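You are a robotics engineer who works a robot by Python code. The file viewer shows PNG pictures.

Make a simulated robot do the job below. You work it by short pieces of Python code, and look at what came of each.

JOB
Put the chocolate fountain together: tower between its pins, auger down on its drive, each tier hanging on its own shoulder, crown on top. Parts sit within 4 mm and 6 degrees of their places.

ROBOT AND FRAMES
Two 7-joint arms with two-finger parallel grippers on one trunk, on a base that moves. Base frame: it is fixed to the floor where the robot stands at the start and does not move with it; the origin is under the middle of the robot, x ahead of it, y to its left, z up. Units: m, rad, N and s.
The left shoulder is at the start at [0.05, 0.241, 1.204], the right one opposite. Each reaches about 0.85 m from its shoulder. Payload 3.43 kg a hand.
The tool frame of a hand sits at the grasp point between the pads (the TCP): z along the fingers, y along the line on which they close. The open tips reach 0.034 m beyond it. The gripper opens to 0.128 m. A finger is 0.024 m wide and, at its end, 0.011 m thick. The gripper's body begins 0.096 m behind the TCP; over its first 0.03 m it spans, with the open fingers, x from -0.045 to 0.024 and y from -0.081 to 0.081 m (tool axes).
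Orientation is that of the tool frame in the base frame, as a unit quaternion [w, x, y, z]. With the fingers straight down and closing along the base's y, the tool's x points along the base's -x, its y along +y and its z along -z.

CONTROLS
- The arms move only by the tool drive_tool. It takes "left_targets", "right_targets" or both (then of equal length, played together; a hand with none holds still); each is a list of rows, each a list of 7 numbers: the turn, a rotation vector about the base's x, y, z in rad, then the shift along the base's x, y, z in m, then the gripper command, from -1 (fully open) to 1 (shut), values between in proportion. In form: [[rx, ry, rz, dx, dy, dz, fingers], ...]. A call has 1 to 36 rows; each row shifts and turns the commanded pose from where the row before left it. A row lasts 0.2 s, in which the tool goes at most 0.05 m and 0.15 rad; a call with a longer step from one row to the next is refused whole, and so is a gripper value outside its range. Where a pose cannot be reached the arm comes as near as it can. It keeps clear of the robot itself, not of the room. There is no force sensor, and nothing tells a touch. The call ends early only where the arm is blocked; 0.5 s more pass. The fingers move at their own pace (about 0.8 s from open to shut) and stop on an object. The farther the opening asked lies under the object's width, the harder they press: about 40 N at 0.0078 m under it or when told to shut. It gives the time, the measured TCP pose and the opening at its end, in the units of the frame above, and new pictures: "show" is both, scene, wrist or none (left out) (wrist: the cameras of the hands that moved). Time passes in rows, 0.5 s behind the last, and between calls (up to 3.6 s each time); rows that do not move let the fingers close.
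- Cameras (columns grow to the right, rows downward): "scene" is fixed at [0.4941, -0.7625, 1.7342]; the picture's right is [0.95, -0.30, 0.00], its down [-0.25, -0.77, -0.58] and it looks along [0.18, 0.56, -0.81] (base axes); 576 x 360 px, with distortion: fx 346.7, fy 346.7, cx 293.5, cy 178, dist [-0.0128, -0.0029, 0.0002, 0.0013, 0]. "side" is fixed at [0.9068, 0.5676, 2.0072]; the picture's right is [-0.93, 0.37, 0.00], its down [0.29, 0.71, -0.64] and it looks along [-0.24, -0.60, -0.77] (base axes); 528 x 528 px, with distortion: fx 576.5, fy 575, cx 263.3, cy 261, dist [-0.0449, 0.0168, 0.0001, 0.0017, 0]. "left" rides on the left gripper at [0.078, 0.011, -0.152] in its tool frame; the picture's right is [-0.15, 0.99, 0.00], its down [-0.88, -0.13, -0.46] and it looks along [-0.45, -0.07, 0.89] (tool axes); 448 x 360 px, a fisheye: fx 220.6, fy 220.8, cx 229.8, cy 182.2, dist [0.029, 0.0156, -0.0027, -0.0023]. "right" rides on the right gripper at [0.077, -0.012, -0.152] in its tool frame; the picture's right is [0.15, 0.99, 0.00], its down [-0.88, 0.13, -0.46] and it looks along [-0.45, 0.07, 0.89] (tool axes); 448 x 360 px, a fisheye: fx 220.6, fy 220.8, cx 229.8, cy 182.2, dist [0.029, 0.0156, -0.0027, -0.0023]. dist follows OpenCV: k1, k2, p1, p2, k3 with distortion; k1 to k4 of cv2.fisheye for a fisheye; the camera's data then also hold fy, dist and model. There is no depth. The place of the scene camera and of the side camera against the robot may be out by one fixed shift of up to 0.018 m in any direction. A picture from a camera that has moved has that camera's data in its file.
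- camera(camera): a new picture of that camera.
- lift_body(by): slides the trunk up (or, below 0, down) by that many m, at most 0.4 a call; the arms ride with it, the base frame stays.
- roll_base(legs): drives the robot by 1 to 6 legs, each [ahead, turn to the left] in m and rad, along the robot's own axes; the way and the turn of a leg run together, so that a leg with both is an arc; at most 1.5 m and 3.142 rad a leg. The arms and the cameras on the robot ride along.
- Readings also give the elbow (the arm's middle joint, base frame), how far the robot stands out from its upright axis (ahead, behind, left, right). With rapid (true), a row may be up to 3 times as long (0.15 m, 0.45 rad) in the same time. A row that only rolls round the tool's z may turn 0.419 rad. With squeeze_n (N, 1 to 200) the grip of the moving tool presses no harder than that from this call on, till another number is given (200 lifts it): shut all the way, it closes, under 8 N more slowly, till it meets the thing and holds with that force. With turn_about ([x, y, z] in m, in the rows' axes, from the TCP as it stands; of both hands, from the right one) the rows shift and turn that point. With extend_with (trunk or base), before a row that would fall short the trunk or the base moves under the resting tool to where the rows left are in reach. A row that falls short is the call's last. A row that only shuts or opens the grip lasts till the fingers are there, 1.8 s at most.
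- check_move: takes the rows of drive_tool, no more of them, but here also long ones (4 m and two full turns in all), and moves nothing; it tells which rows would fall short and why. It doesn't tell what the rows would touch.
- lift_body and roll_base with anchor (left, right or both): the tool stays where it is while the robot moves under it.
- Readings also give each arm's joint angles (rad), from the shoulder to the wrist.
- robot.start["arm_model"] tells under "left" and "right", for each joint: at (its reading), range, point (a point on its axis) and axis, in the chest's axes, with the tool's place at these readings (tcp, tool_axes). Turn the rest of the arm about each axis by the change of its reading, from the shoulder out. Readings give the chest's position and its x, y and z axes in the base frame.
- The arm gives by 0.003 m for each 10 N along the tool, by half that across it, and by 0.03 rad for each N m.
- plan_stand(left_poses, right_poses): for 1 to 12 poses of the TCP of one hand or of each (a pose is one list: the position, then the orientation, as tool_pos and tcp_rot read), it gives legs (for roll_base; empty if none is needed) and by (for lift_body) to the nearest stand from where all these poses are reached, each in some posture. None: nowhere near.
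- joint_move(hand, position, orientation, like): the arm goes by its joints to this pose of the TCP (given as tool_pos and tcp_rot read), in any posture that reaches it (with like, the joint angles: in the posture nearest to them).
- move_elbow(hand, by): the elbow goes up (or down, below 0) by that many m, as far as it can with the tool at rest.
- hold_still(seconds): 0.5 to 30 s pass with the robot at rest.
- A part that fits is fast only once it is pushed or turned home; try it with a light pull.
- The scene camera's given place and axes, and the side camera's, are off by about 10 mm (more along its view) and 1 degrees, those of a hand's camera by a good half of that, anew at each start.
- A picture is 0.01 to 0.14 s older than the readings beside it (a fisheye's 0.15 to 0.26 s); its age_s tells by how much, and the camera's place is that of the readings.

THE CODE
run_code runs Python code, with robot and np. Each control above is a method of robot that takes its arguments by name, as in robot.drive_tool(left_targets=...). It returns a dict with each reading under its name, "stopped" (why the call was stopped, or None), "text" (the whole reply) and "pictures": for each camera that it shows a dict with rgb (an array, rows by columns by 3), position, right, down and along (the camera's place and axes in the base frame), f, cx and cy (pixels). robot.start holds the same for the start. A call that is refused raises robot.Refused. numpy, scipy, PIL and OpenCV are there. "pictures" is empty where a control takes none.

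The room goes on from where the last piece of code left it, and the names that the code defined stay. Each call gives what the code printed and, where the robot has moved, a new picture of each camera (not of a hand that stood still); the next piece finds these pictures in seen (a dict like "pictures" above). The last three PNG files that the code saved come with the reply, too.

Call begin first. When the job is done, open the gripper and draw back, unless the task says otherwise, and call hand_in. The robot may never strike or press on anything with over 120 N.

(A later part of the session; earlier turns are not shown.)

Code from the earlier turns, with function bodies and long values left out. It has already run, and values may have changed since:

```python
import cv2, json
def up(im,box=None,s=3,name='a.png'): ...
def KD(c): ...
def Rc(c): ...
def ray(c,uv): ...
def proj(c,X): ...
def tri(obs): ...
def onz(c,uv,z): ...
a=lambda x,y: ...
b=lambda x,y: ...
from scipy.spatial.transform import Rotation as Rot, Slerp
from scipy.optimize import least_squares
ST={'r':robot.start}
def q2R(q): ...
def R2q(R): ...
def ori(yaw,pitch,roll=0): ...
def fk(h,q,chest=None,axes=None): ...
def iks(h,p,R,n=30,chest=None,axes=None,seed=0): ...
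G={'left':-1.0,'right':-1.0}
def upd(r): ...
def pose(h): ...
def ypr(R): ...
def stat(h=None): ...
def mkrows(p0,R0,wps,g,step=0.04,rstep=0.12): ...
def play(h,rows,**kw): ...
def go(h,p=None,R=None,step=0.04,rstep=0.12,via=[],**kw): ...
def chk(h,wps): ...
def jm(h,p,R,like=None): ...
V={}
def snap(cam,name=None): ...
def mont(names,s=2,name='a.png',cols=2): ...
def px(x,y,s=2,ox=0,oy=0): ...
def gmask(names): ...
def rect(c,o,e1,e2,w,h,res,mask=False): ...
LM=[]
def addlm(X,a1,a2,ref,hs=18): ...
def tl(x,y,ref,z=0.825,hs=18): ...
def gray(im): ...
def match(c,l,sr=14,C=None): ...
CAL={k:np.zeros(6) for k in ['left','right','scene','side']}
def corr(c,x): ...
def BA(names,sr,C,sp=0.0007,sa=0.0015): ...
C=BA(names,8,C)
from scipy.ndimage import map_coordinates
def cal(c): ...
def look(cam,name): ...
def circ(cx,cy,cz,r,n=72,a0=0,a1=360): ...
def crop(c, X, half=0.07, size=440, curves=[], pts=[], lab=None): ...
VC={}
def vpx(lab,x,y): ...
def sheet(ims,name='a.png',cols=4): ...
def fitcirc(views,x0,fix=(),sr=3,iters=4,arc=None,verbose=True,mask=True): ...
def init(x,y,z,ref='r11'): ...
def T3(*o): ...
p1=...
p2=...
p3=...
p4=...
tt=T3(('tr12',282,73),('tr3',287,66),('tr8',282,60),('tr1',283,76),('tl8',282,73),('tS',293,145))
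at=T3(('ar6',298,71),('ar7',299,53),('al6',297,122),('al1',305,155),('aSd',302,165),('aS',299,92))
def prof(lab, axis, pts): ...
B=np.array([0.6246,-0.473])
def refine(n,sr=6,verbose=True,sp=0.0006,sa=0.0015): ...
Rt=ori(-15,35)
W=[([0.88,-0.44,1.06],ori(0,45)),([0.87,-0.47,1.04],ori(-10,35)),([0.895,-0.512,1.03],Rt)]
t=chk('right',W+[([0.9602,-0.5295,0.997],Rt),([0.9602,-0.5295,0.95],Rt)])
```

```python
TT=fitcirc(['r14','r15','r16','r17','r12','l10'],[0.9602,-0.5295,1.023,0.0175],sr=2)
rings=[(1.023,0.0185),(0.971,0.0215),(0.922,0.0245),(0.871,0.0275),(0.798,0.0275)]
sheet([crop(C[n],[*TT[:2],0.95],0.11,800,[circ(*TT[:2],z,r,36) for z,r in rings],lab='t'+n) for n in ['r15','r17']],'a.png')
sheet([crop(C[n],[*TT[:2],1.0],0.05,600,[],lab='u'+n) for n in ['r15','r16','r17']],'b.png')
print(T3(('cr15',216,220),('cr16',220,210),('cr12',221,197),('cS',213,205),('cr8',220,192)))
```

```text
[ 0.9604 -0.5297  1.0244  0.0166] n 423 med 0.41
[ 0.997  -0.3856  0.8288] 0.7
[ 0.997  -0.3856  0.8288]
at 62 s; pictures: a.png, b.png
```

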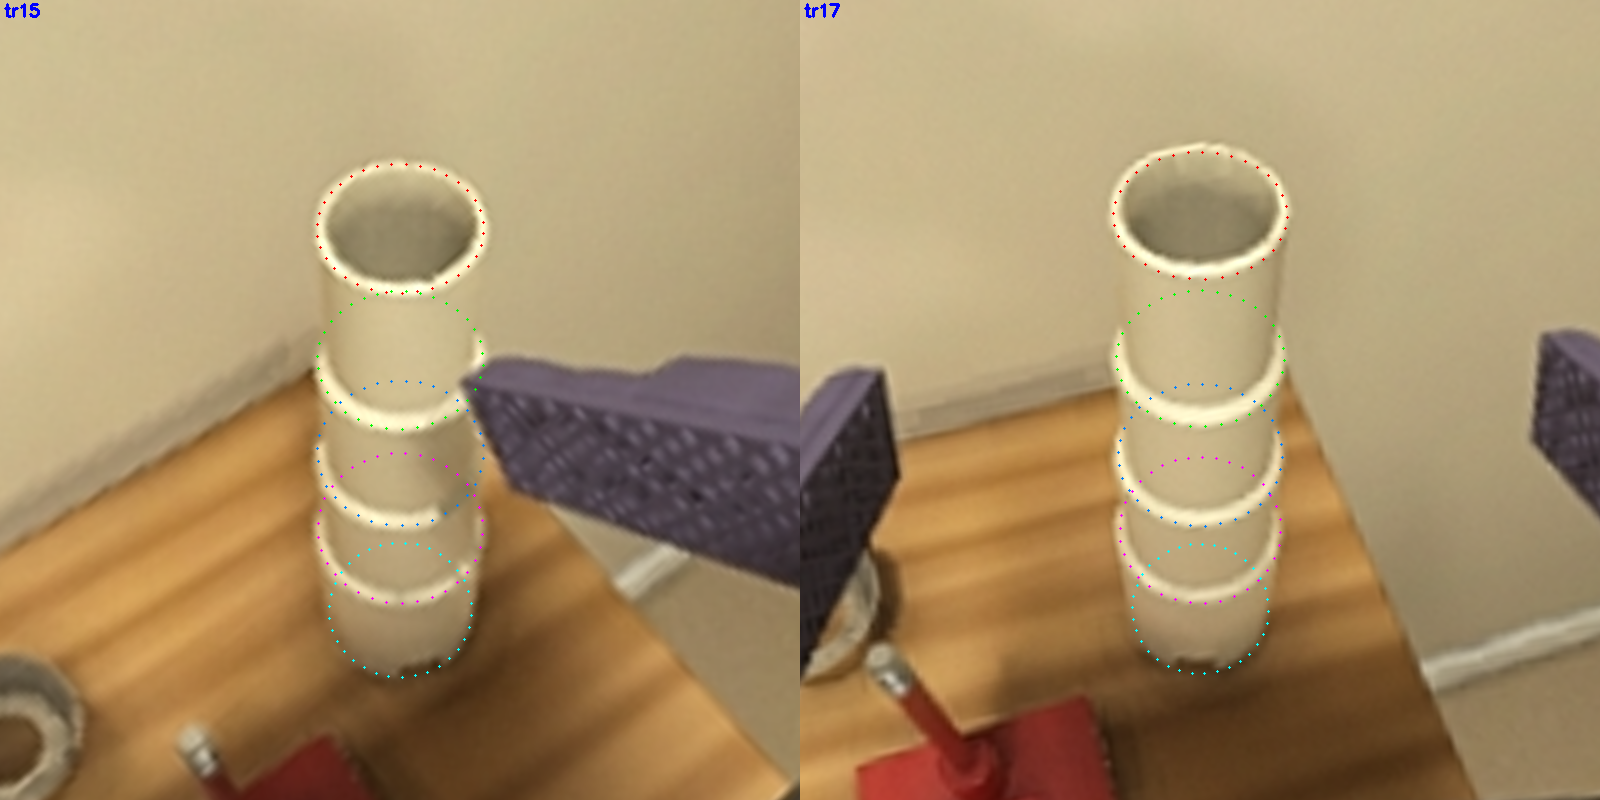

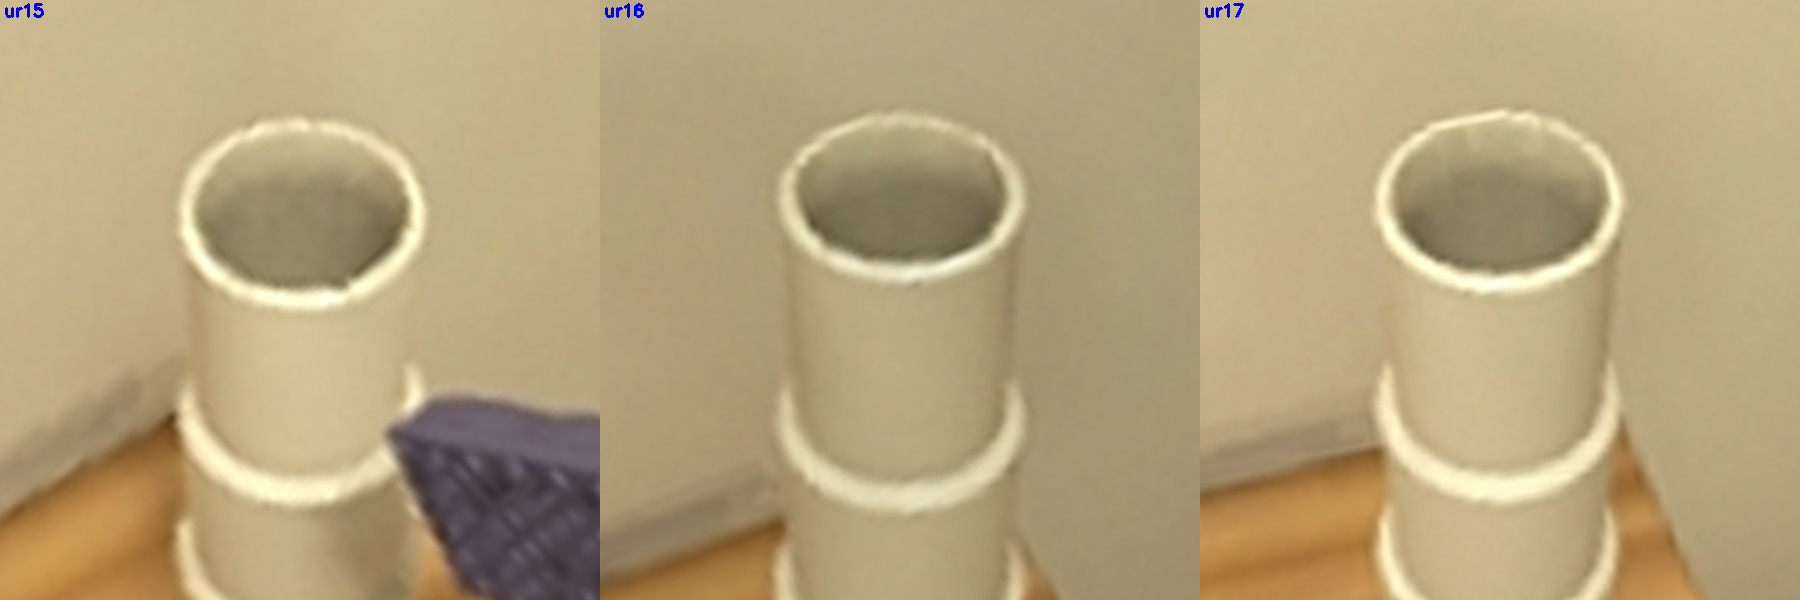

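```python
TW=np.array([0.9604,-0.5297])
def gval(w): return float(np.clip(1-2*w/0.1283,-1,1))
def grip(h,w=None,n=1,**kw):
    G[h]=1.0 if w is None else gval(w)
    return play(h,[[0,0,0,0,0,0,G[h]]]*n,**kw)
def mv(h,d=(0,0,0),rv=(0,0,0),step=0.02,rstep=0.1,**kw):
    d=np.array(d,float);rv=np.array(rv,float)
    n=max(1,int(np.ceil(max(np.linalg.norm(d)/step,np.linalg.norm(rv)/rstep))))
    return play(h,[list(map(float,np.r_[rv/n,d/n,G[h]]))]*n,**kw)
def settle(s=0.5): return upd(robot.hold_still(seconds=s))
MT={h:(np.mean([c['tR'].T@(c['position']-c['tp']) for c in V.values() if c['cam']==h],0),Rot.from_matrix([c['tR'].T@Rc(c).T for c in V.values() if c['cam']==h]).mean().as_matrix()) for h in['left','right']}
def toolfromcam(c):
    h=c['cam'];x=CAL[h];t,Rm=MT[h]
    t2=t+Rm@x[3:];R2=Rm@Rot.from_rotvec(x[:3]).as_matrix()
    R=Rc(c).T@R2.T
    return c['position']-R@t2,R
grip('right',0.085)
go('right',[*TW,0.95],Rt,step=0.02,via=[([TW[0]-0.05*np.cos(np.radians(15)),TW[1]+0.05*np.sin(np.radians(15)),0.985],Rt)]);settle();stat('right')
c=look('right','r18');refine('r18');p,R=toolfromcam(C['r18']);print(p,ypr(R))
rings=[(1.024,0.019),(0.972,0.022),(0.922,0.025),(0.872,0.028),(0.798,0.028)]
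sheet([crop(C['r18'],[*TW,0.95],0.10,800,[circ(*TW,z,r,36) for z,r in rings],pts=[p],lab='x')],'a.png')
```

```text
right [ 0.9601 -0.5282  0.9476] ypr [-15.21  35.38  -0.1 ] open 0.085 q [ 1.68  0.91 -2.2   1.07 -2.15  0.33  1.09] elb [0.4967, -0.4779, 1.2044]
base [0.246, 0.0018, 0.002] chest [0.2477, 0.0009, 1.1953] t 65.9
r18 few 0
[ 0.9598 -0.5284  0.9484] [-14.98  35.27  -0.28]
at 66 s; pictures: scene, right, side, a.png
```

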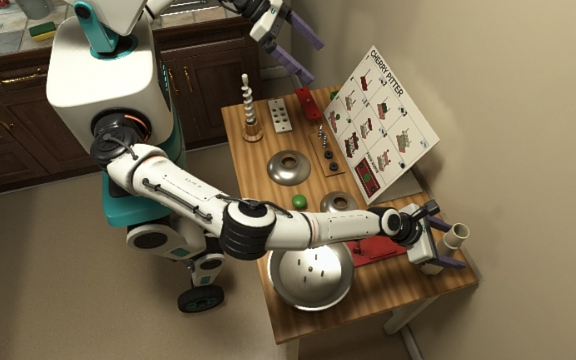

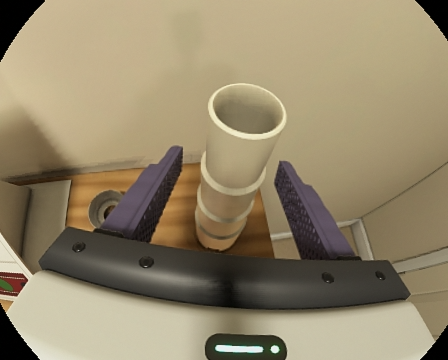

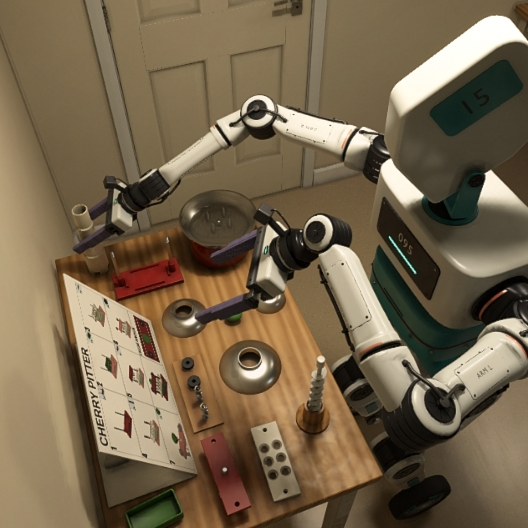

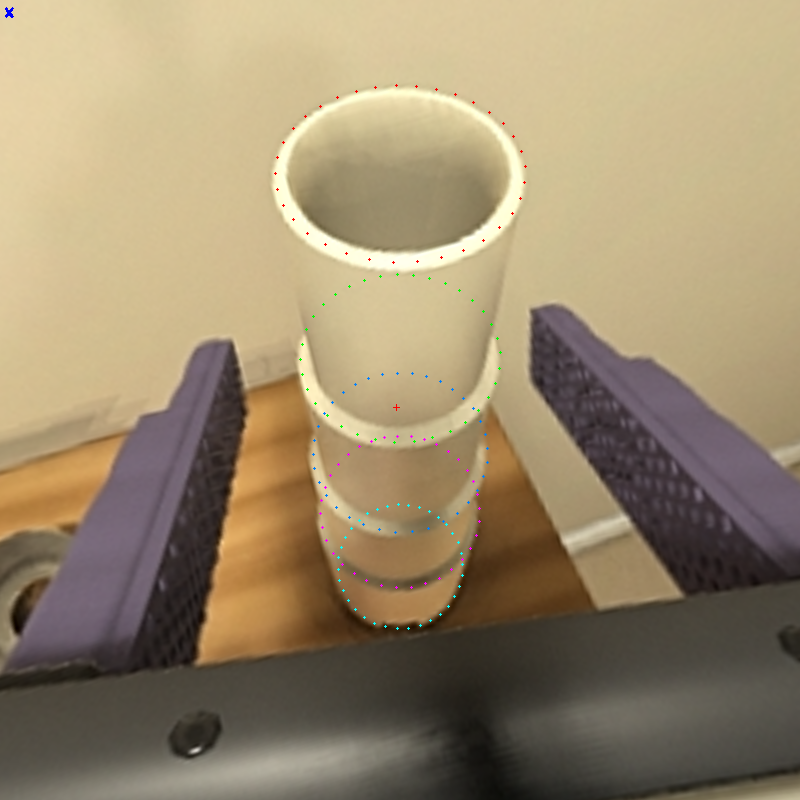

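```python
mv('right',(0,-0.0008,0.002));settle();stat('right');look('right','r19')
grip('right',None,squeeze_n=30);settle();stat('right');look('right','r20')
mv('right',(0,0,0.03),step=0.01);settle();stat('right');look('right','r21')
def inhand(n,X):
    p,R=toolfromcam(C[n]);return (np.array(X)-p)@R
def world(n,Y):
    p,R=toolfromcam(C[n]);return np.array(Y)@R.T+p
MOD=[inhand('r19',circ(*TW,z,r,36)) for z,r in rings]
sheet([crop(C[n],world(n,[0,0,0]),0.09,600,[world(n,m) for m in MOD],lab=n) for n in['r19','r20','r21']],'a.png')
```

```text
right [ 0.9613 -0.5281  0.9505] ypr [-15.11  35.22  -0.06] open 0.085 q [ 1.68  0.92 -2.2   1.07 -2.14  0.33  1.08] elb [0.4993, -0.4763, 1.2051]
base [0.246, 0.0018, 0.002] chest [0.2477, 0.0009, 1.1953] t 66.9
right [ 0.9614 -0.528   0.9506] ypr [-14.95  35.13  -0.13] open 0.0437 q [ 1.68  0.92 -2.2   1.07 -2.14  0.33  1.08] elb [0.4993, -0.4763, 1.2051]
base [0.246, 0.0018, 0.002] chest [0.2477, 0.0009, 1.1953] t 69.4
right [ 0.959  -0.5291  0.9796] ypr [-15.06  35.39  -0.14] open 0.0437 q [ 1.73  0.94 -2.17  1.11 -2.07  0.38  0.97] elb [0.4884, -0.4811, 1.2174]
base [0.246, 0.0018, 0.002] chest [0.2462, 0.0004, 1.1996] t 70.8
at 71 s; pictures: scene, right, side, a.png
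```

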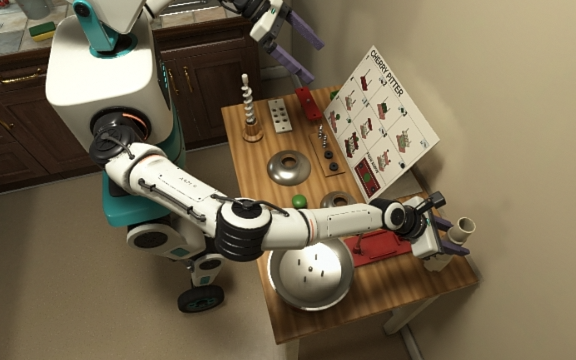

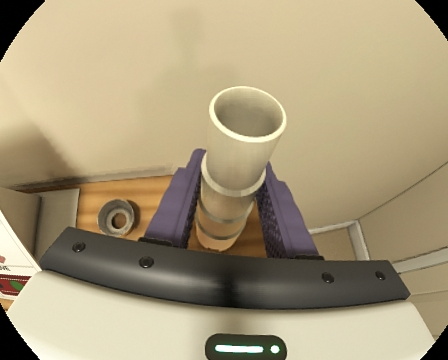

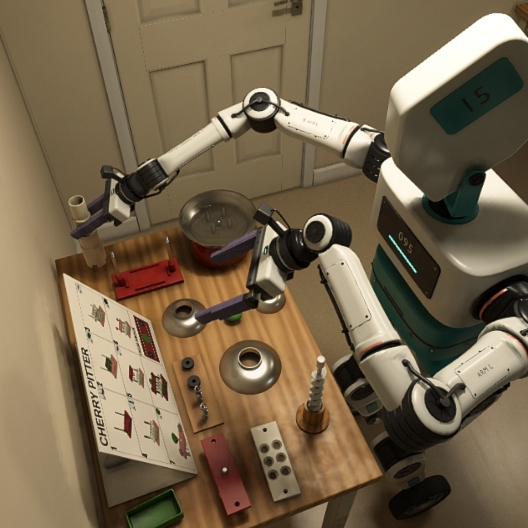

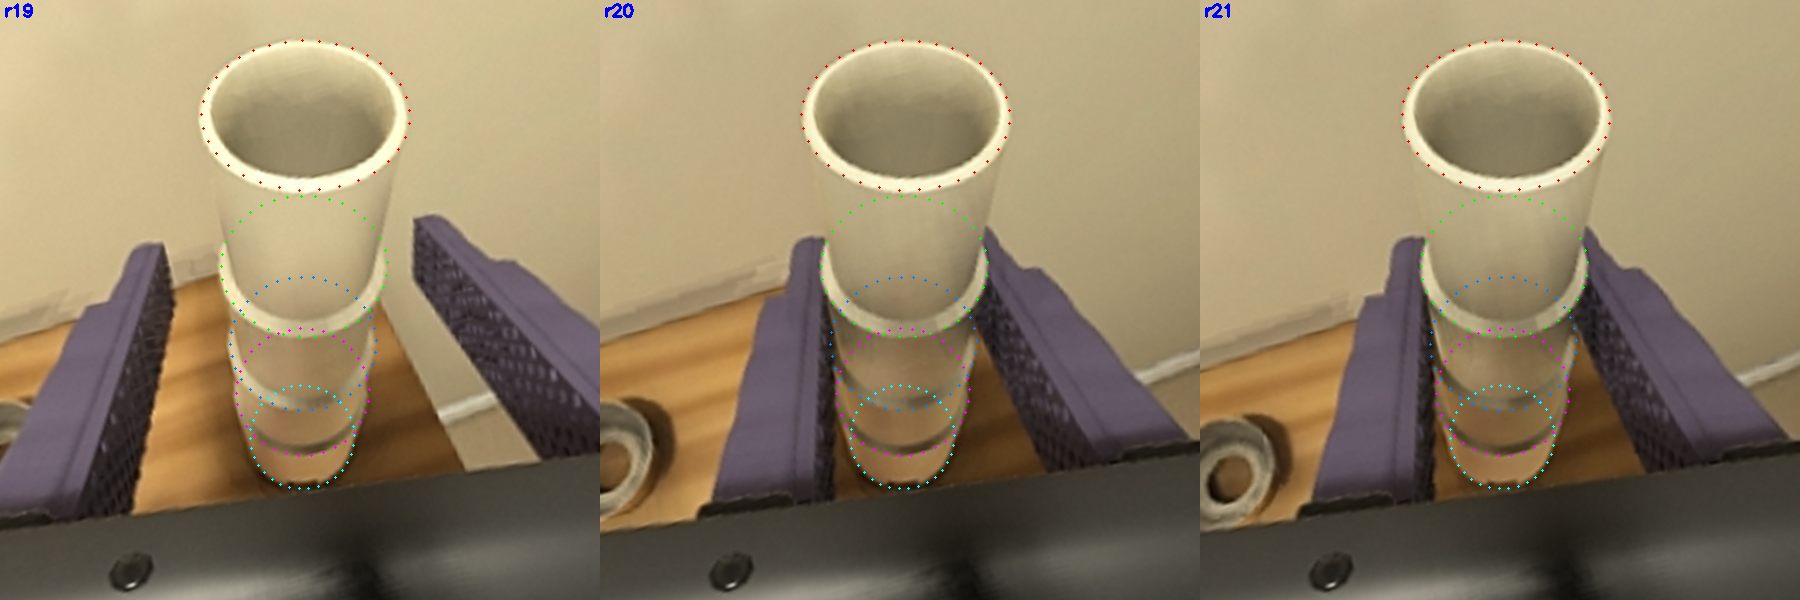

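```python
TWh=dict(bot=inhand('r19',[*TW,0.798]),top=inhand('r19',[*TW,1.024]));print(TWh)
W=[([0.95,-0.527,1.14],Rt),([0.86,-0.49,1.15],Rt)]
t=chk('right',W);print(t)
if t.startswith('every'):
    go('right',*W[1],via=W[:1],step=0.03)
    upd(robot.roll_base(legs=[[-0.2,0]]));settle();stat()
W=[([0.56,-0.16,1.12],ori(-65,35)),([0.58,-0.24,1.06],ori(-75,35))]
print(chk('left',W))
```

```text
{'bot': array([-0.1244,  0.0013,  0.0875]), 'top': array([ 0.0603,  0.0008, -0.0428])}
every row is in reach
left [ 0.5403 -0.048   1.2015] ypr [-29.96  40.34  -0.08] open 0.1283 q [ 1.84  0.36 -1.34  1.9  -1.98  1.36  1.08] elb [0.3753, 0.3331, 1.2806]
right [ 0.6565 -0.4893  1.152 ] ypr [-14.96  34.59   0.06] open 0.0437 q [ 2.16  1.28 -2.02  1.69 -2.06  0.93  0.84] elb [0.1823, -0.5311, 1.2536]
base [0.0388, 0.0024, 0.0] chest [0.0406, -0.0007, 1.1996] t 76.2
every row is in reach
at 76 s; pictures: scene, right, left, side
```

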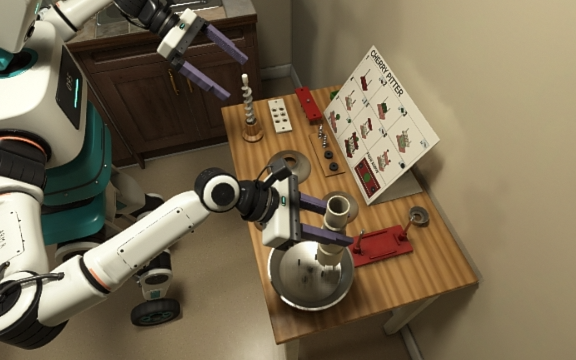

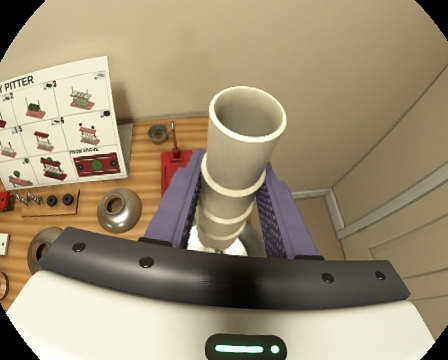

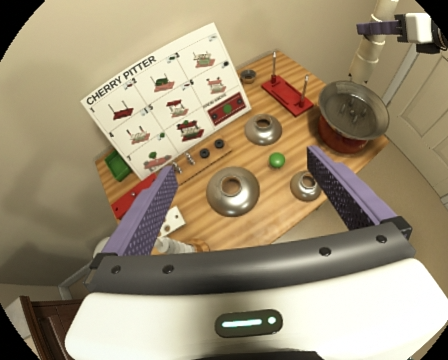

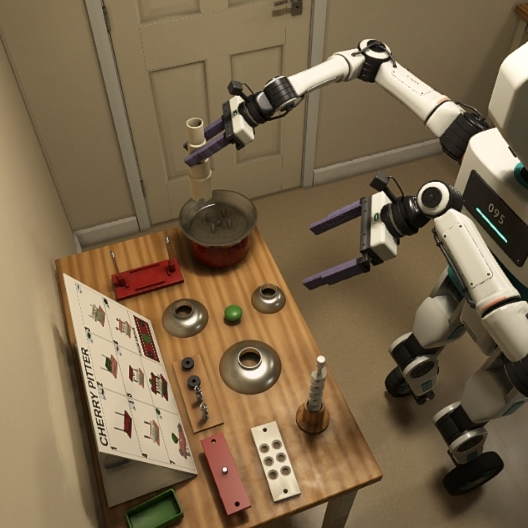

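```python
for lab,x,y in [('tr12',297,496),('tr3',278,490),('tr8',299,513),('tr8',231,494),('tS',247,421),('tS',330,430),('tl8',304,508),('tl8',229,485)]:
    v=VC[lab];c,uv=vpx(lab,x,y);X=onz(c,uv,0.803);print(lab,np.degrees(np.arctan2(X[1]-TW[1],X[0]-TW[0])),np.linalg.norm(X[:2]-TW))
go('left',*W[1],via=W[:1]);settle();stat('left')
def upright(R,axis):
    a_=R@axis/np.linalg.norm(axis);rv=np.cross(a_,[0,0,1.]);return Rot.from_rotvec(rv).as_matrix()@R
Rp=upright(Rt,TWh['top']-TWh['bot']);print(ypr(Rp))
go('right',np.r_[B,0.939]-Rp@TWh['bot'],Rp,step=0.02,via=[(np.r_[B,0.99]-Rp@TWh['bot'],Rp)]);settle();stat('right')
look('right','r22');look('left','l11');refine('r22');refine('l11')
print('bot',world('r22',TWh['bot']),'top',world('r22',TWh['top']))
def towerc(x,y,z0,n=36): return [circ(x,y,z0+z-0.798,r,n) for z,r in rings]
PINS=[np.array([*p[:2],z]) for p in(p1,p2,p3,p4) for z in (0.926,0.894)]
sheet([crop(C['l11'],[*B,1.03],0.16,800,towerc(*B,0.939),pts=PINS,lab='l11'),crop(C['r22'],[*B,0.93],0.06,800,towerc(*B,0.939),pts=PINS,lab='r22')],'a.png')
sheet([crop(C['l11'],[*B,0.93],0.06,800,lab='l11'),crop(C['r22'],[*B,0.93],0.06,800,lab='r22')],'b.png')
```

```text
tr12 159.5375098163748 0.022594600037905692
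tr3 156.64898091141754 0.021322204144719366
tr8 163.4884297733307 0.0192813420357366
tr8 54.81923878188526 0.02718031901444219
tS 144.0074490448489 0.027923376563636658
tS -111.10266865440609 0.02568473002003882
tl8 161.182826982922 0.022364165664254476
tl8 49.80051696263074 0.02815873892249745
left [ 0.5802 -0.2412  1.0628] ypr [-74.91  35.01   0.06] open 0.1283 q [ 1.44 -0.03 -1.37  1.18 -1.62  0.76 -0.19] elb [0.3976, 0.2125, 1.1607]
base [0.0388, 0.0024, 0.0] chest [0.0406, -0.0006, 1.1996] t 79.0
[-15.    35.19  -0.13]
right [ 0.6237 -0.4706  1.0895] ypr [-15.07  35.2    0.09] open 0.0437 q [ 2.06  1.38 -2.04  1.88 -2.25  0.92  1.02] elb [0.1614, -0.5412, 1.228]
base [0.0388, 0.0024, 0.0] chest [0.0406, -0.0007, 1.1996] t 80.9
r22 20 before [0.09 0.2 ] corr [-0.5  0.2 -0.1  0.1  0.2  0.2] res 0.02
l11 9 before [0.07 0.64] corr [-1.3  0.3 -0.8  0.2  0.5 -0.3] res 0.02
bot [ 0.6236 -0.4727  0.9386] top [ 0.6239 -0.4722  1.1646]
at 81 s; pictures: scene, right, left, side, a.png, b.png
```

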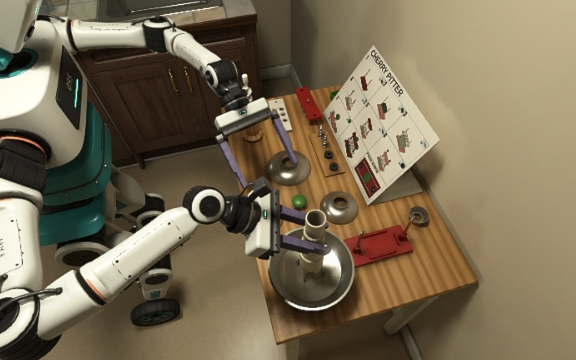

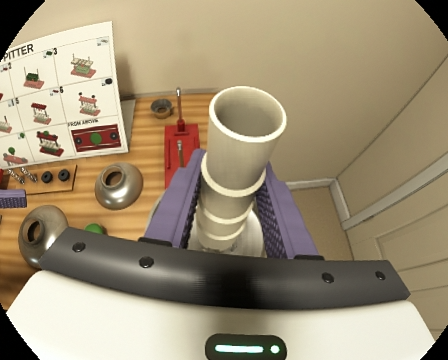

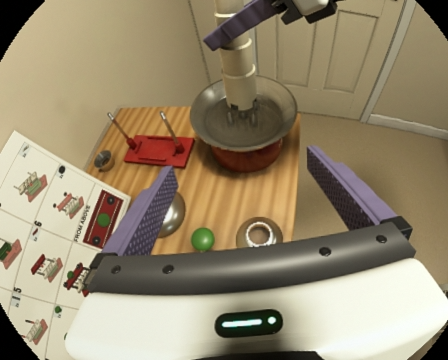

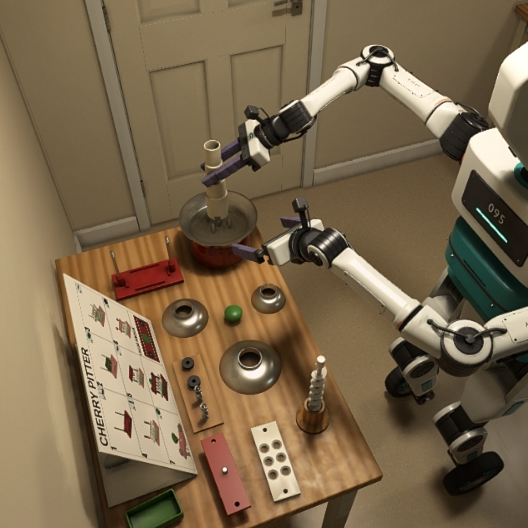

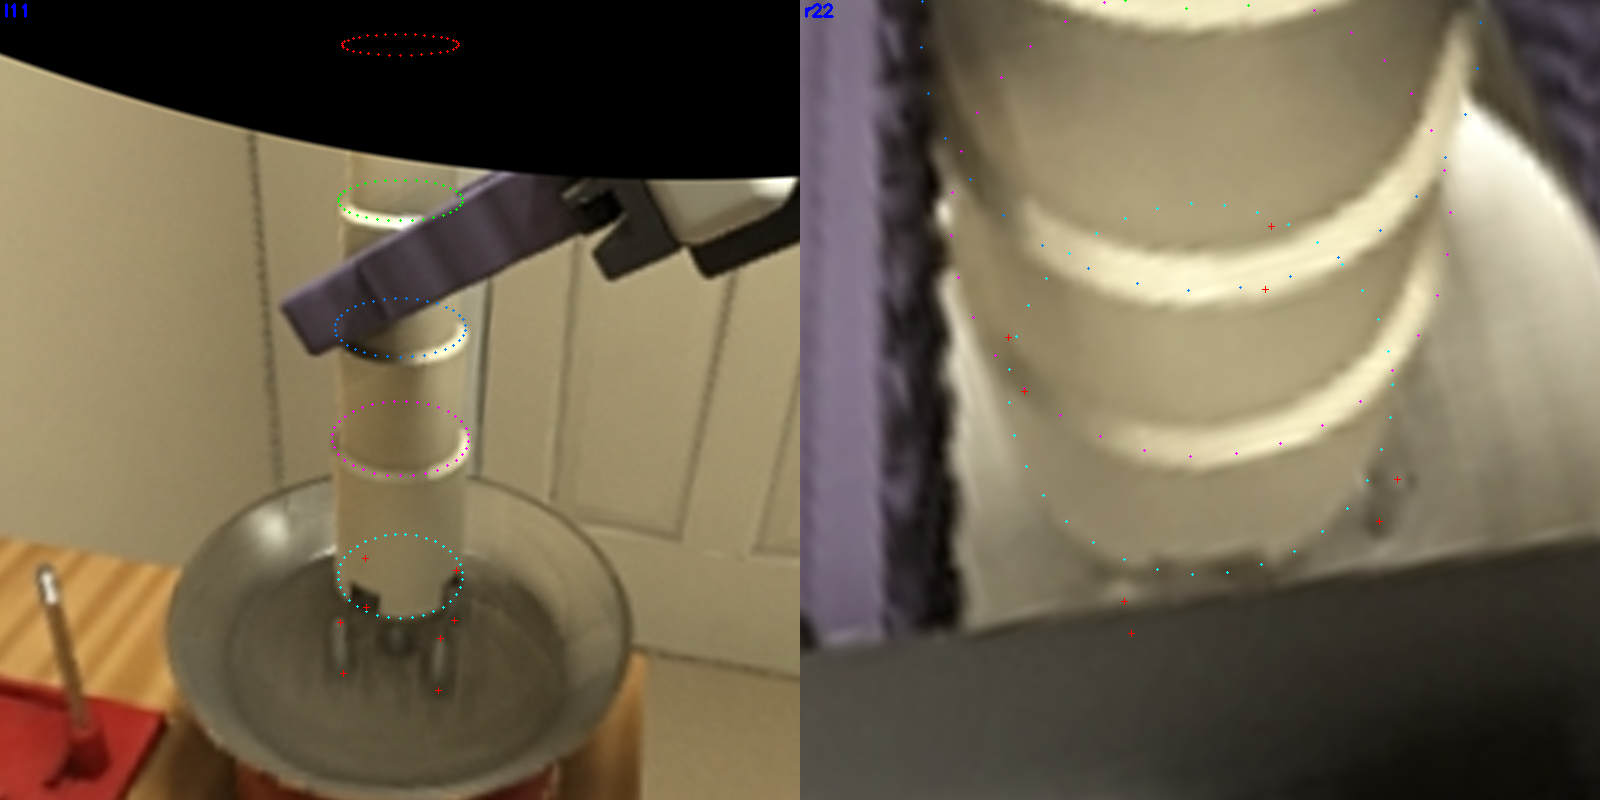

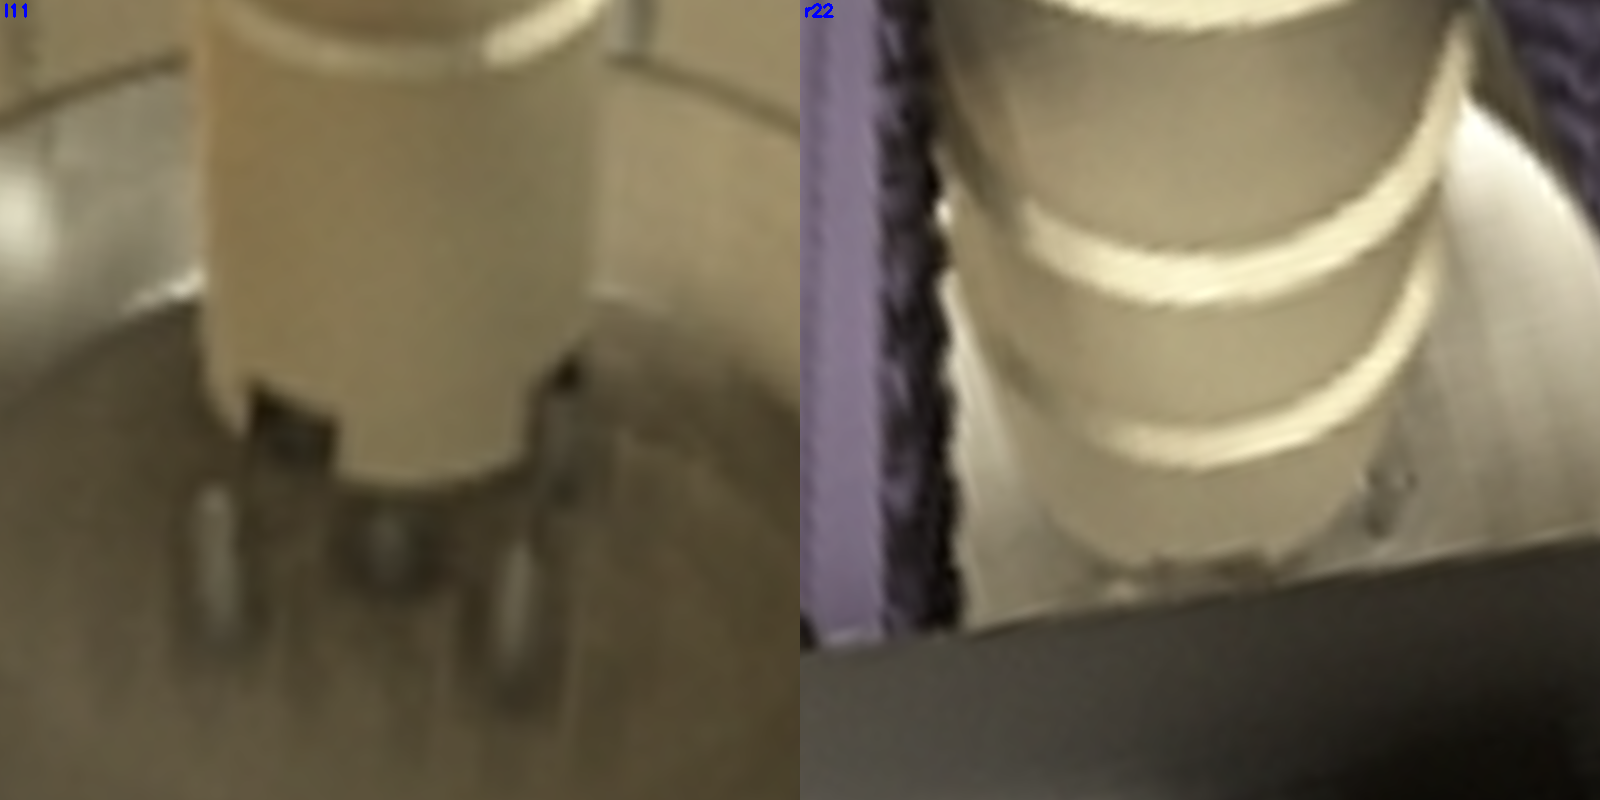

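```python
Rp=upright(ori(9,35),TWh['top']-TWh['bot'])
t=chk('right',[(np.r_[B,0.933]-Rp@TWh['bot'],Rp),(np.r_[B,0.89]-Rp@TWh['bot'],Rp)]);print(t)
go('right',np.r_[B,0.939]-Rp@TWh['bot'],Rp,step=0.02,rstep=0.06);settle();look('right','r23');refine('r23')
bt=world('r23',TWh['bot']);tp=world('r23',TWh['top']);print(bt,tp)
mv('right',np.r_[B-bt[:2],-0.007]);settle();stat('right')
look('right','r24');look('left','l12');refine('r24');refine('l12')
bt=world('r24',TWh['bot']);tp=world('r24',TWh['top']);print(bt,tp)
sheet([crop(C['l12'],[*B,0.93],0.06,800,towerc(*B,bt[2]),pts=PINS+[[*B,0.8985]],lab='l12'),crop(C['r24'],[*B,0.93],0.06,800,towerc(*B,bt[2]),pts=PINS,lab='r24')],'a.png')
```

```text
every row is in reach
r23 31 before [ 0.43 -0.06] corr [ 1.   1.8 -0.1  0.2  0.2  0.2] res 0.03
[ 0.6261 -0.4732  0.9404] [ 0.6264 -0.4745  1.1664]
right [ 0.6253 -0.4718  1.0858] ypr [ 8.73 35.14 -0.38] open 0.0437 q [ 2.04  1.47 -2.    1.7  -1.6   0.64  0.1 ] elb [0.1378, -0.5488, 1.2141]
base [0.0388, 0.0024, 0.0] chest [0.0406, -0.0007, 1.1996] t 85.1
r24 31 before [0.25 0.06] corr [0.2 0.8 0.1 0.2 0.2 0.2] res 0.03
l12 9 before [0.11 0.66] corr [-1.5  0.4 -0.9  0.2  0.5 -0.2] res 0.03
[ 0.6251 -0.473   0.9332] [ 0.6253 -0.4742  1.1592]
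at 85 s; pictures: scene, right, side, a.png
```

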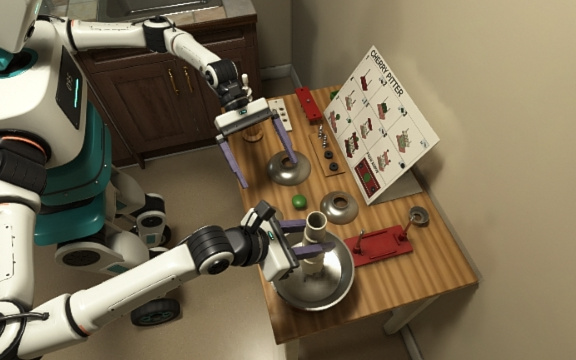

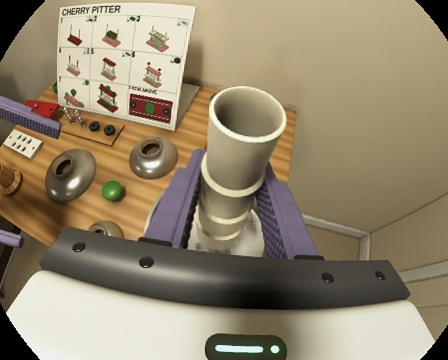

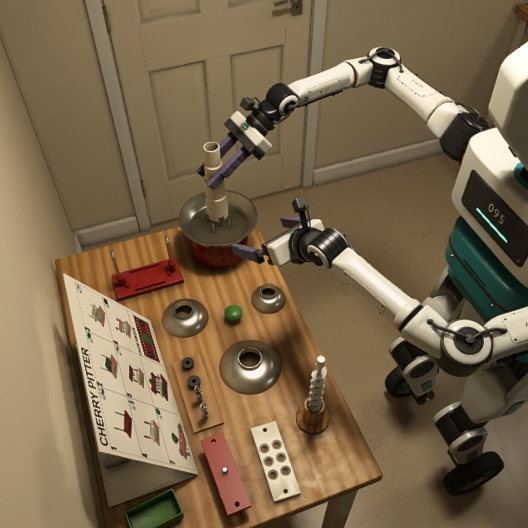

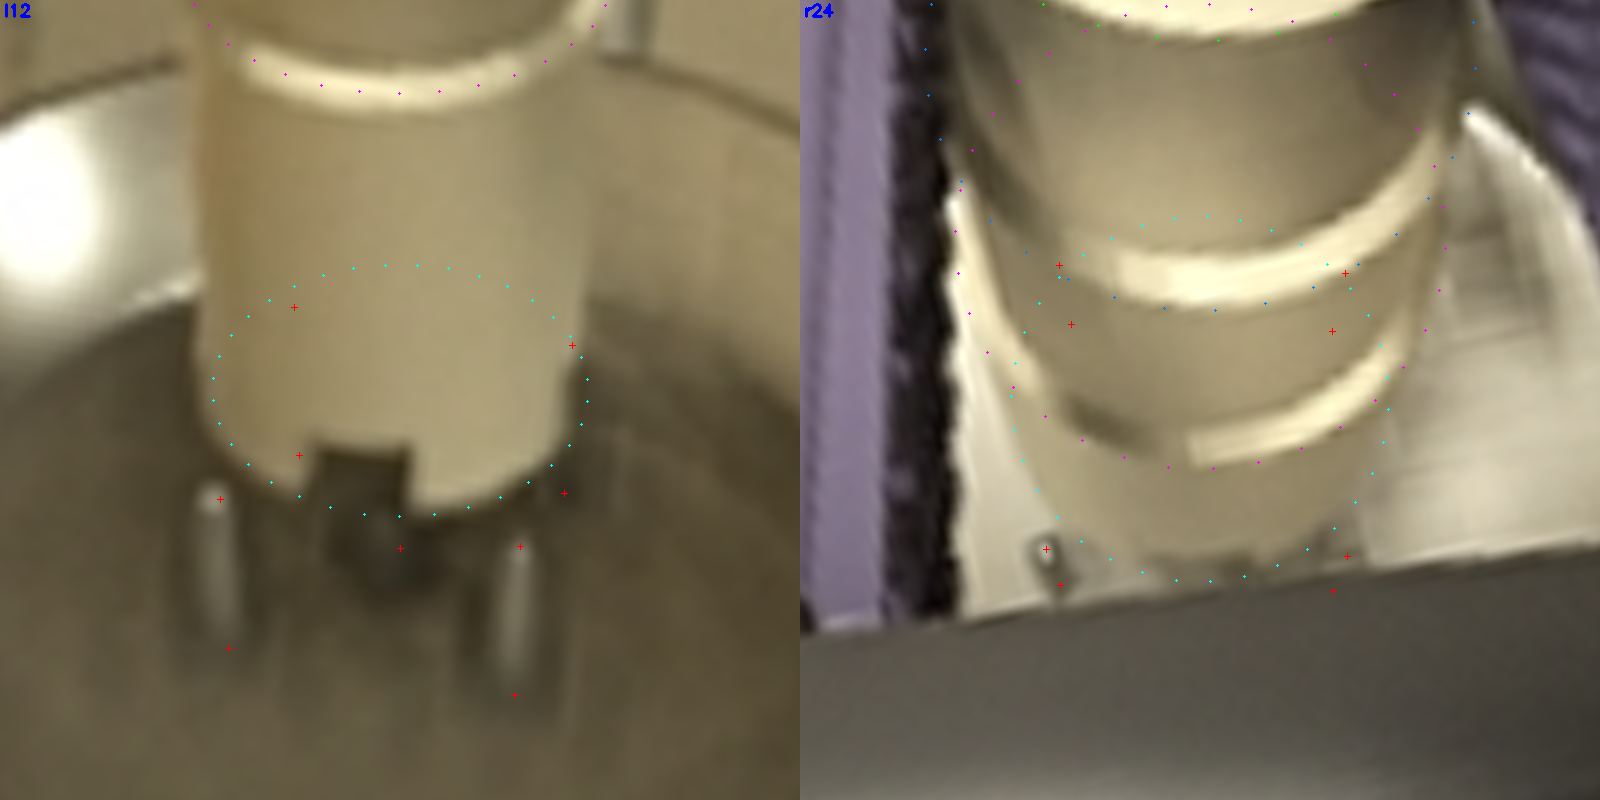

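```python
def shift(n0,n1,box,cam=None):
    x0,y0,x1,y1=box
    A=cv2.cvtColor(V[n0]['rgb'],cv2.COLOR_RGB2GRAY).astype(np.float32);Bm=cv2.cvtColor(V[n1]['rgb'],cv2.COLOR_RGB2GRAY).astype(np.float32)
    sr=8;M=cv2.matchTemplate(Bm[y0-sr:y1+sr,x0-sr:x1+sr],A[y0:y1,x0:x1],cv2.TM_CCOEFF_NORMED);_,mx,_,(i,j)=cv2.minMaxLoc(M)
    if not(0<i<2*sr and 0<j<2*sr): return np.array([i-sr,j-sr,mx])
    di=.5*(M[j,i-1]-M[j,i+1])/(M[j,i-1]-2*M[j,i]+M[j,i+1]);dj=.5*(M[j-1,i]-M[j+1,i])/(M[j-1,i]-2*M[j,i]+M[j+1,i])
    return np.round([i+di-sr,j+dj-sr,mx],2)
NI=[100]
def lk(h,v=False):
    NI[0]+=1;n=h[0]+str(NI[0]);look(h,n);refine(n,verbose=v);return n
mv('right',(-0.0007,0,0))
for dz in [0.008,0.008,0.012]:
    mv('right',(0,0,-dz),step=0.003);settle();n=lk('right')
    s=shift('r24',n,(208,86,288,144))
    print(n,world(n,TWh['bot']),world(n,TWh['top']),s,ST['r']['right_opening'])
    if np.abs(s[:2]).max()>1.5: break
m=lk('left');bt=world(n,TWh['bot'])
sheet([crop(C[m],[*B,0.93],0.06,800,towerc(*B,bt[2]),pts=PINS+[[*B,0.8985]],lab=m),crop(C[n],[*B,0.93],0.06,800,towerc(*B,bt[2]),pts=PINS,lab=n)],'a.png')
```

```text
r101 [ 0.624  -0.4727  0.9252] [ 0.6242 -0.474   1.1512] [0.   0.01 0.99] 0.0437
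r102 [ 0.6241 -0.473   0.9164] [ 0.6242 -0.474   1.1424] [0.   0.05 0.99] 0.0437
r103 [ 0.6237 -0.4732  0.9049] [ 0.6238 -0.4742  1.1309] [0.01 0.07 0.98] 0.0437
at 90 s; pictures: scene, right, side, a.png
```

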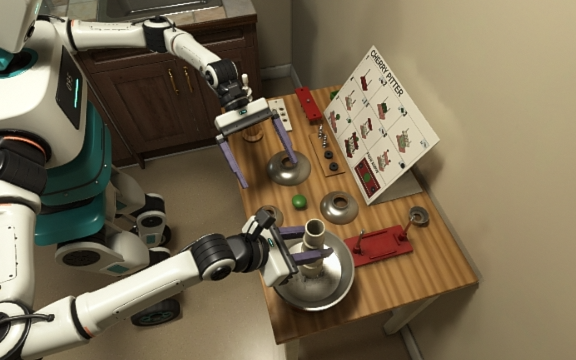

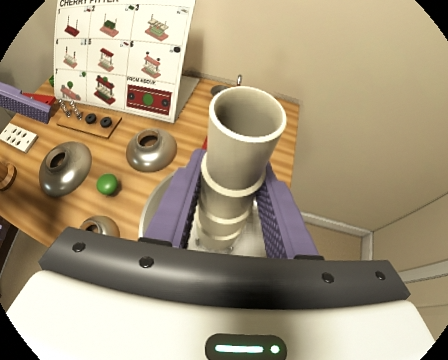

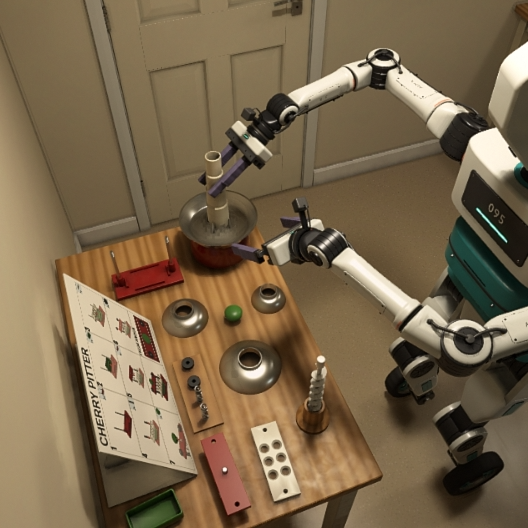

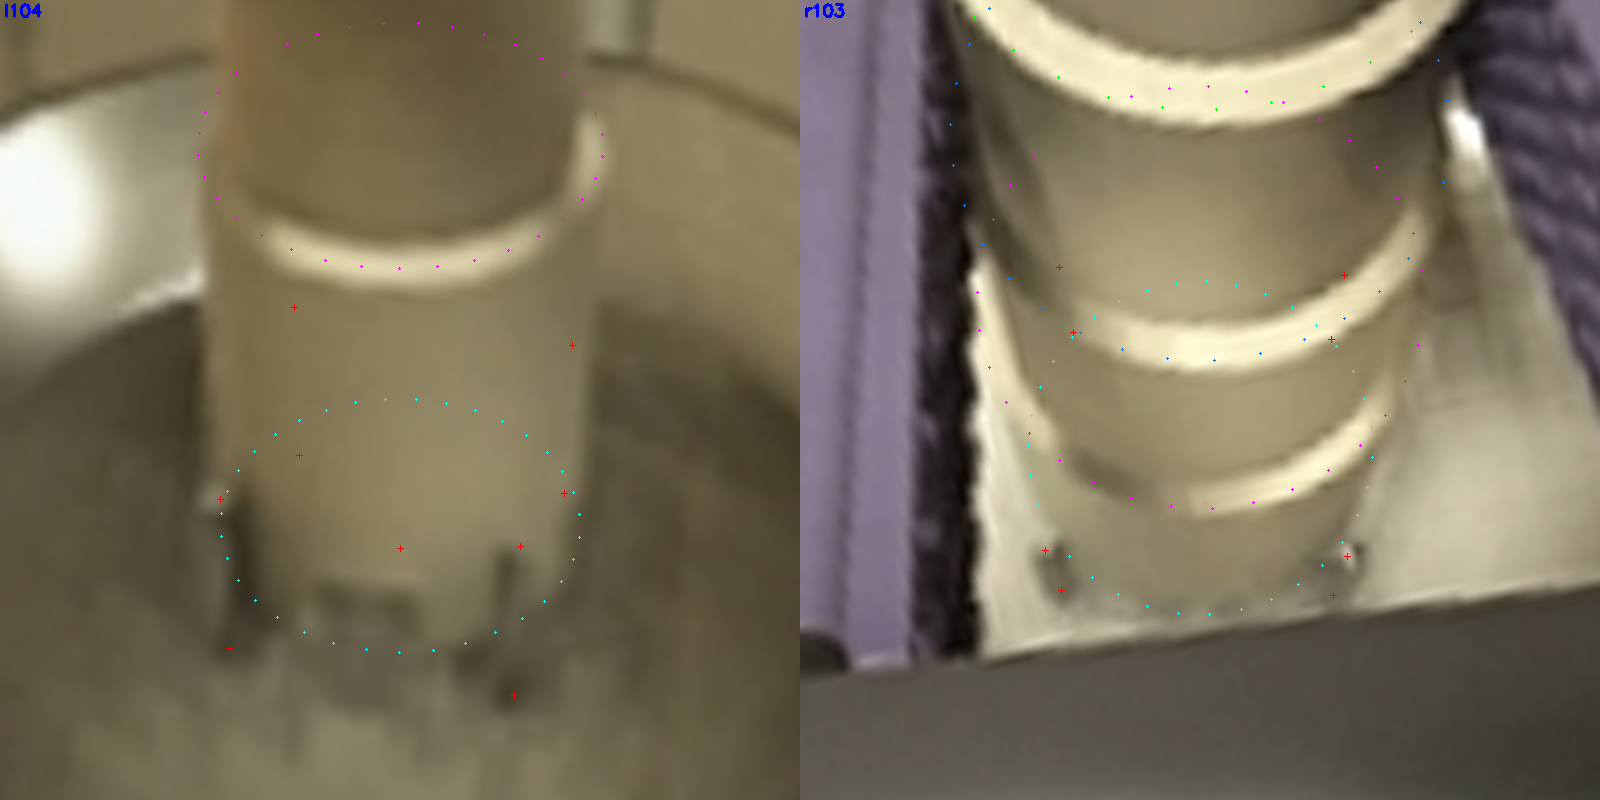

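```python
zs=bt[2]
for dz in [0.006,0.002,0.002,0.002,0.002,0.002]:
    mv('right',(0.0001,0,-dz),step=0.002);settle();n=lk('right');zs-=dz
    s=shift('r24',n,(208,86,288,144));b_=world(n,TWh['bot'])
    print(n,round(zs,4),b_,world(n,TWh['top']),s,ST['r']['right_opening'])
    if np.abs(s[:2]).max()>0.7 or b_[2]-zs>0.0013: break
```

```text
r105 0.8989 [ 0.6242 -0.4733  0.8982] [ 0.6244 -0.4747  1.1242] [0.01 0.08 0.97] 0.0437
r106 0.8969 [ 0.6245 -0.4737  0.8966] [ 0.6247 -0.475   1.1226] [0.01 0.08 0.97] 0.0437
r107 0.8949 [ 0.6247 -0.4736  0.8948] [ 0.6248 -0.475   1.1208] [0.01 0.09 0.97] 0.0437
r108 0.8929 [ 0.6245 -0.4727  0.8927] [ 0.6241 -0.4737  1.1187] [0.   0.1  0.97] 0.0437
r109 0.8909 [ 0.6245 -0.4726  0.8927] [ 0.6243 -0.4735  1.1187] [-0.    0.11  0.97] 0.0437
at 96 s; pictures: scene, right, side
```

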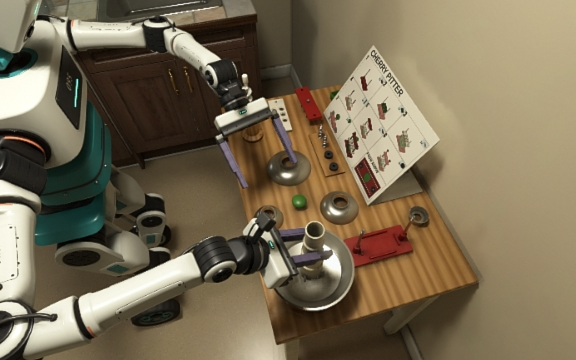

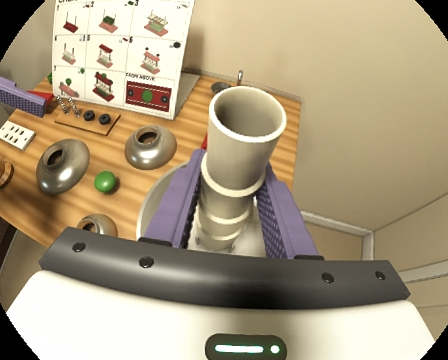

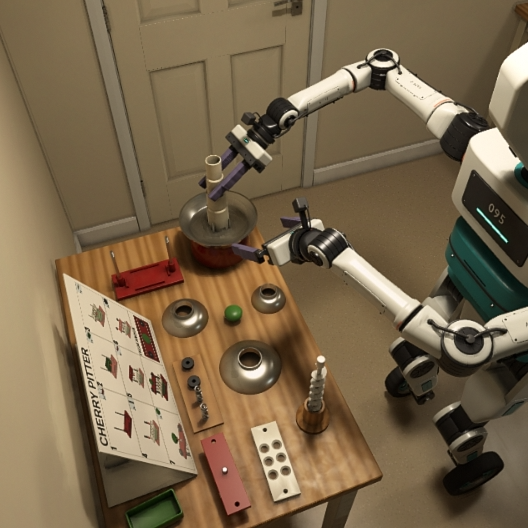

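```python
mv('right',(0,0,0.001));grip('right',0.06);grip('right',0.09);settle()
p,R=pose('right');go('right',p-0.09*np.array([np.cos(np.radians(9)),np.sin(np.radians(9)),0])+[0,0,0.05],R,step=0.02)
grip('right',0.1283);settle();stat('right');n1=lk('right',True)
go('right',[0.56,-0.47,1.17],ori(0,50));settle();n2=lk('right',True)
go('left',[0.58,-0.26,1.13],ori(-75,30));settle();m1=lk('left',True)
def fitring(views,x0,**kw):
    # centre of a thin bright ring (tower's top): maximise brightness along it
    x=np.array(x0,float)
    def f(x):
        out=0
        for n in views:
            c=C[n];g=c['rgb'].astype(float).mean(2)
            def s(dr): uv=proj(c,circ(x[0],x[1],x[2],x[3]+dr,90));return map_coordinates(g,[uv[:,1],uv[:,0]],order=1,mode='nearest')
            out+=(s(0)-.5*(s(0.0025)+s(-0.0025))).mean()
        return -out
    from scipy.optimize import minimize
    s=minimize(lambda y:f(x+y*.001),np.zeros(4),method='Nelder-Mead',options=dict(initial_simplex=np.r_[np.zeros((1,4)),np.eye(4)],xatol=.02,fatol=.01))
    return x+s.x*.001
TOP=fitring([n1,n2,m1],[*B,1.1187,0.018]);print(TOP)
sheet([crop(C[k],[*B,1.02],0.15,600,towerc(*B,0.8927),pts=PINS,lab=k) for k in(n1,n2,m1)],'a.png')
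sheet([crop(C[k],TOP[:3],0.04,500,[circ(*TOP)],lab=k) for k in(n1,n2,m1)],'b.png')
```

```text
right [ 0.5346 -0.4885  1.0938] ypr [ 8.99 35.25 -0.39] open 0.1282 q [ 2.09  1.78 -1.88  1.94 -1.61  0.83  0.02] elb [0.0509, -0.5458, 1.1645]
base [0.0388, 0.0024, 0.0] chest [0.0403, 0.0001, 1.194] t 101.6
r110 28 before [0.26 0.09] corr [-0.2  0.7  0.1  0.4  0.3 -0.1] res 0.02
r111 26 before [0.1  0.18] corr [-0.3  0.4 -0.5  0.5  0.4 -0.3] res 0.04
l112 7 before [ 0.05 -0.39] corr [ 1.   0.4  0.5 -0.  -0.3 -0. ] res 0.05
[ 0.6245 -0.4719  1.1185  0.0178]
at 105 s; pictures: scene, right, left, side, a.png, b.png
```

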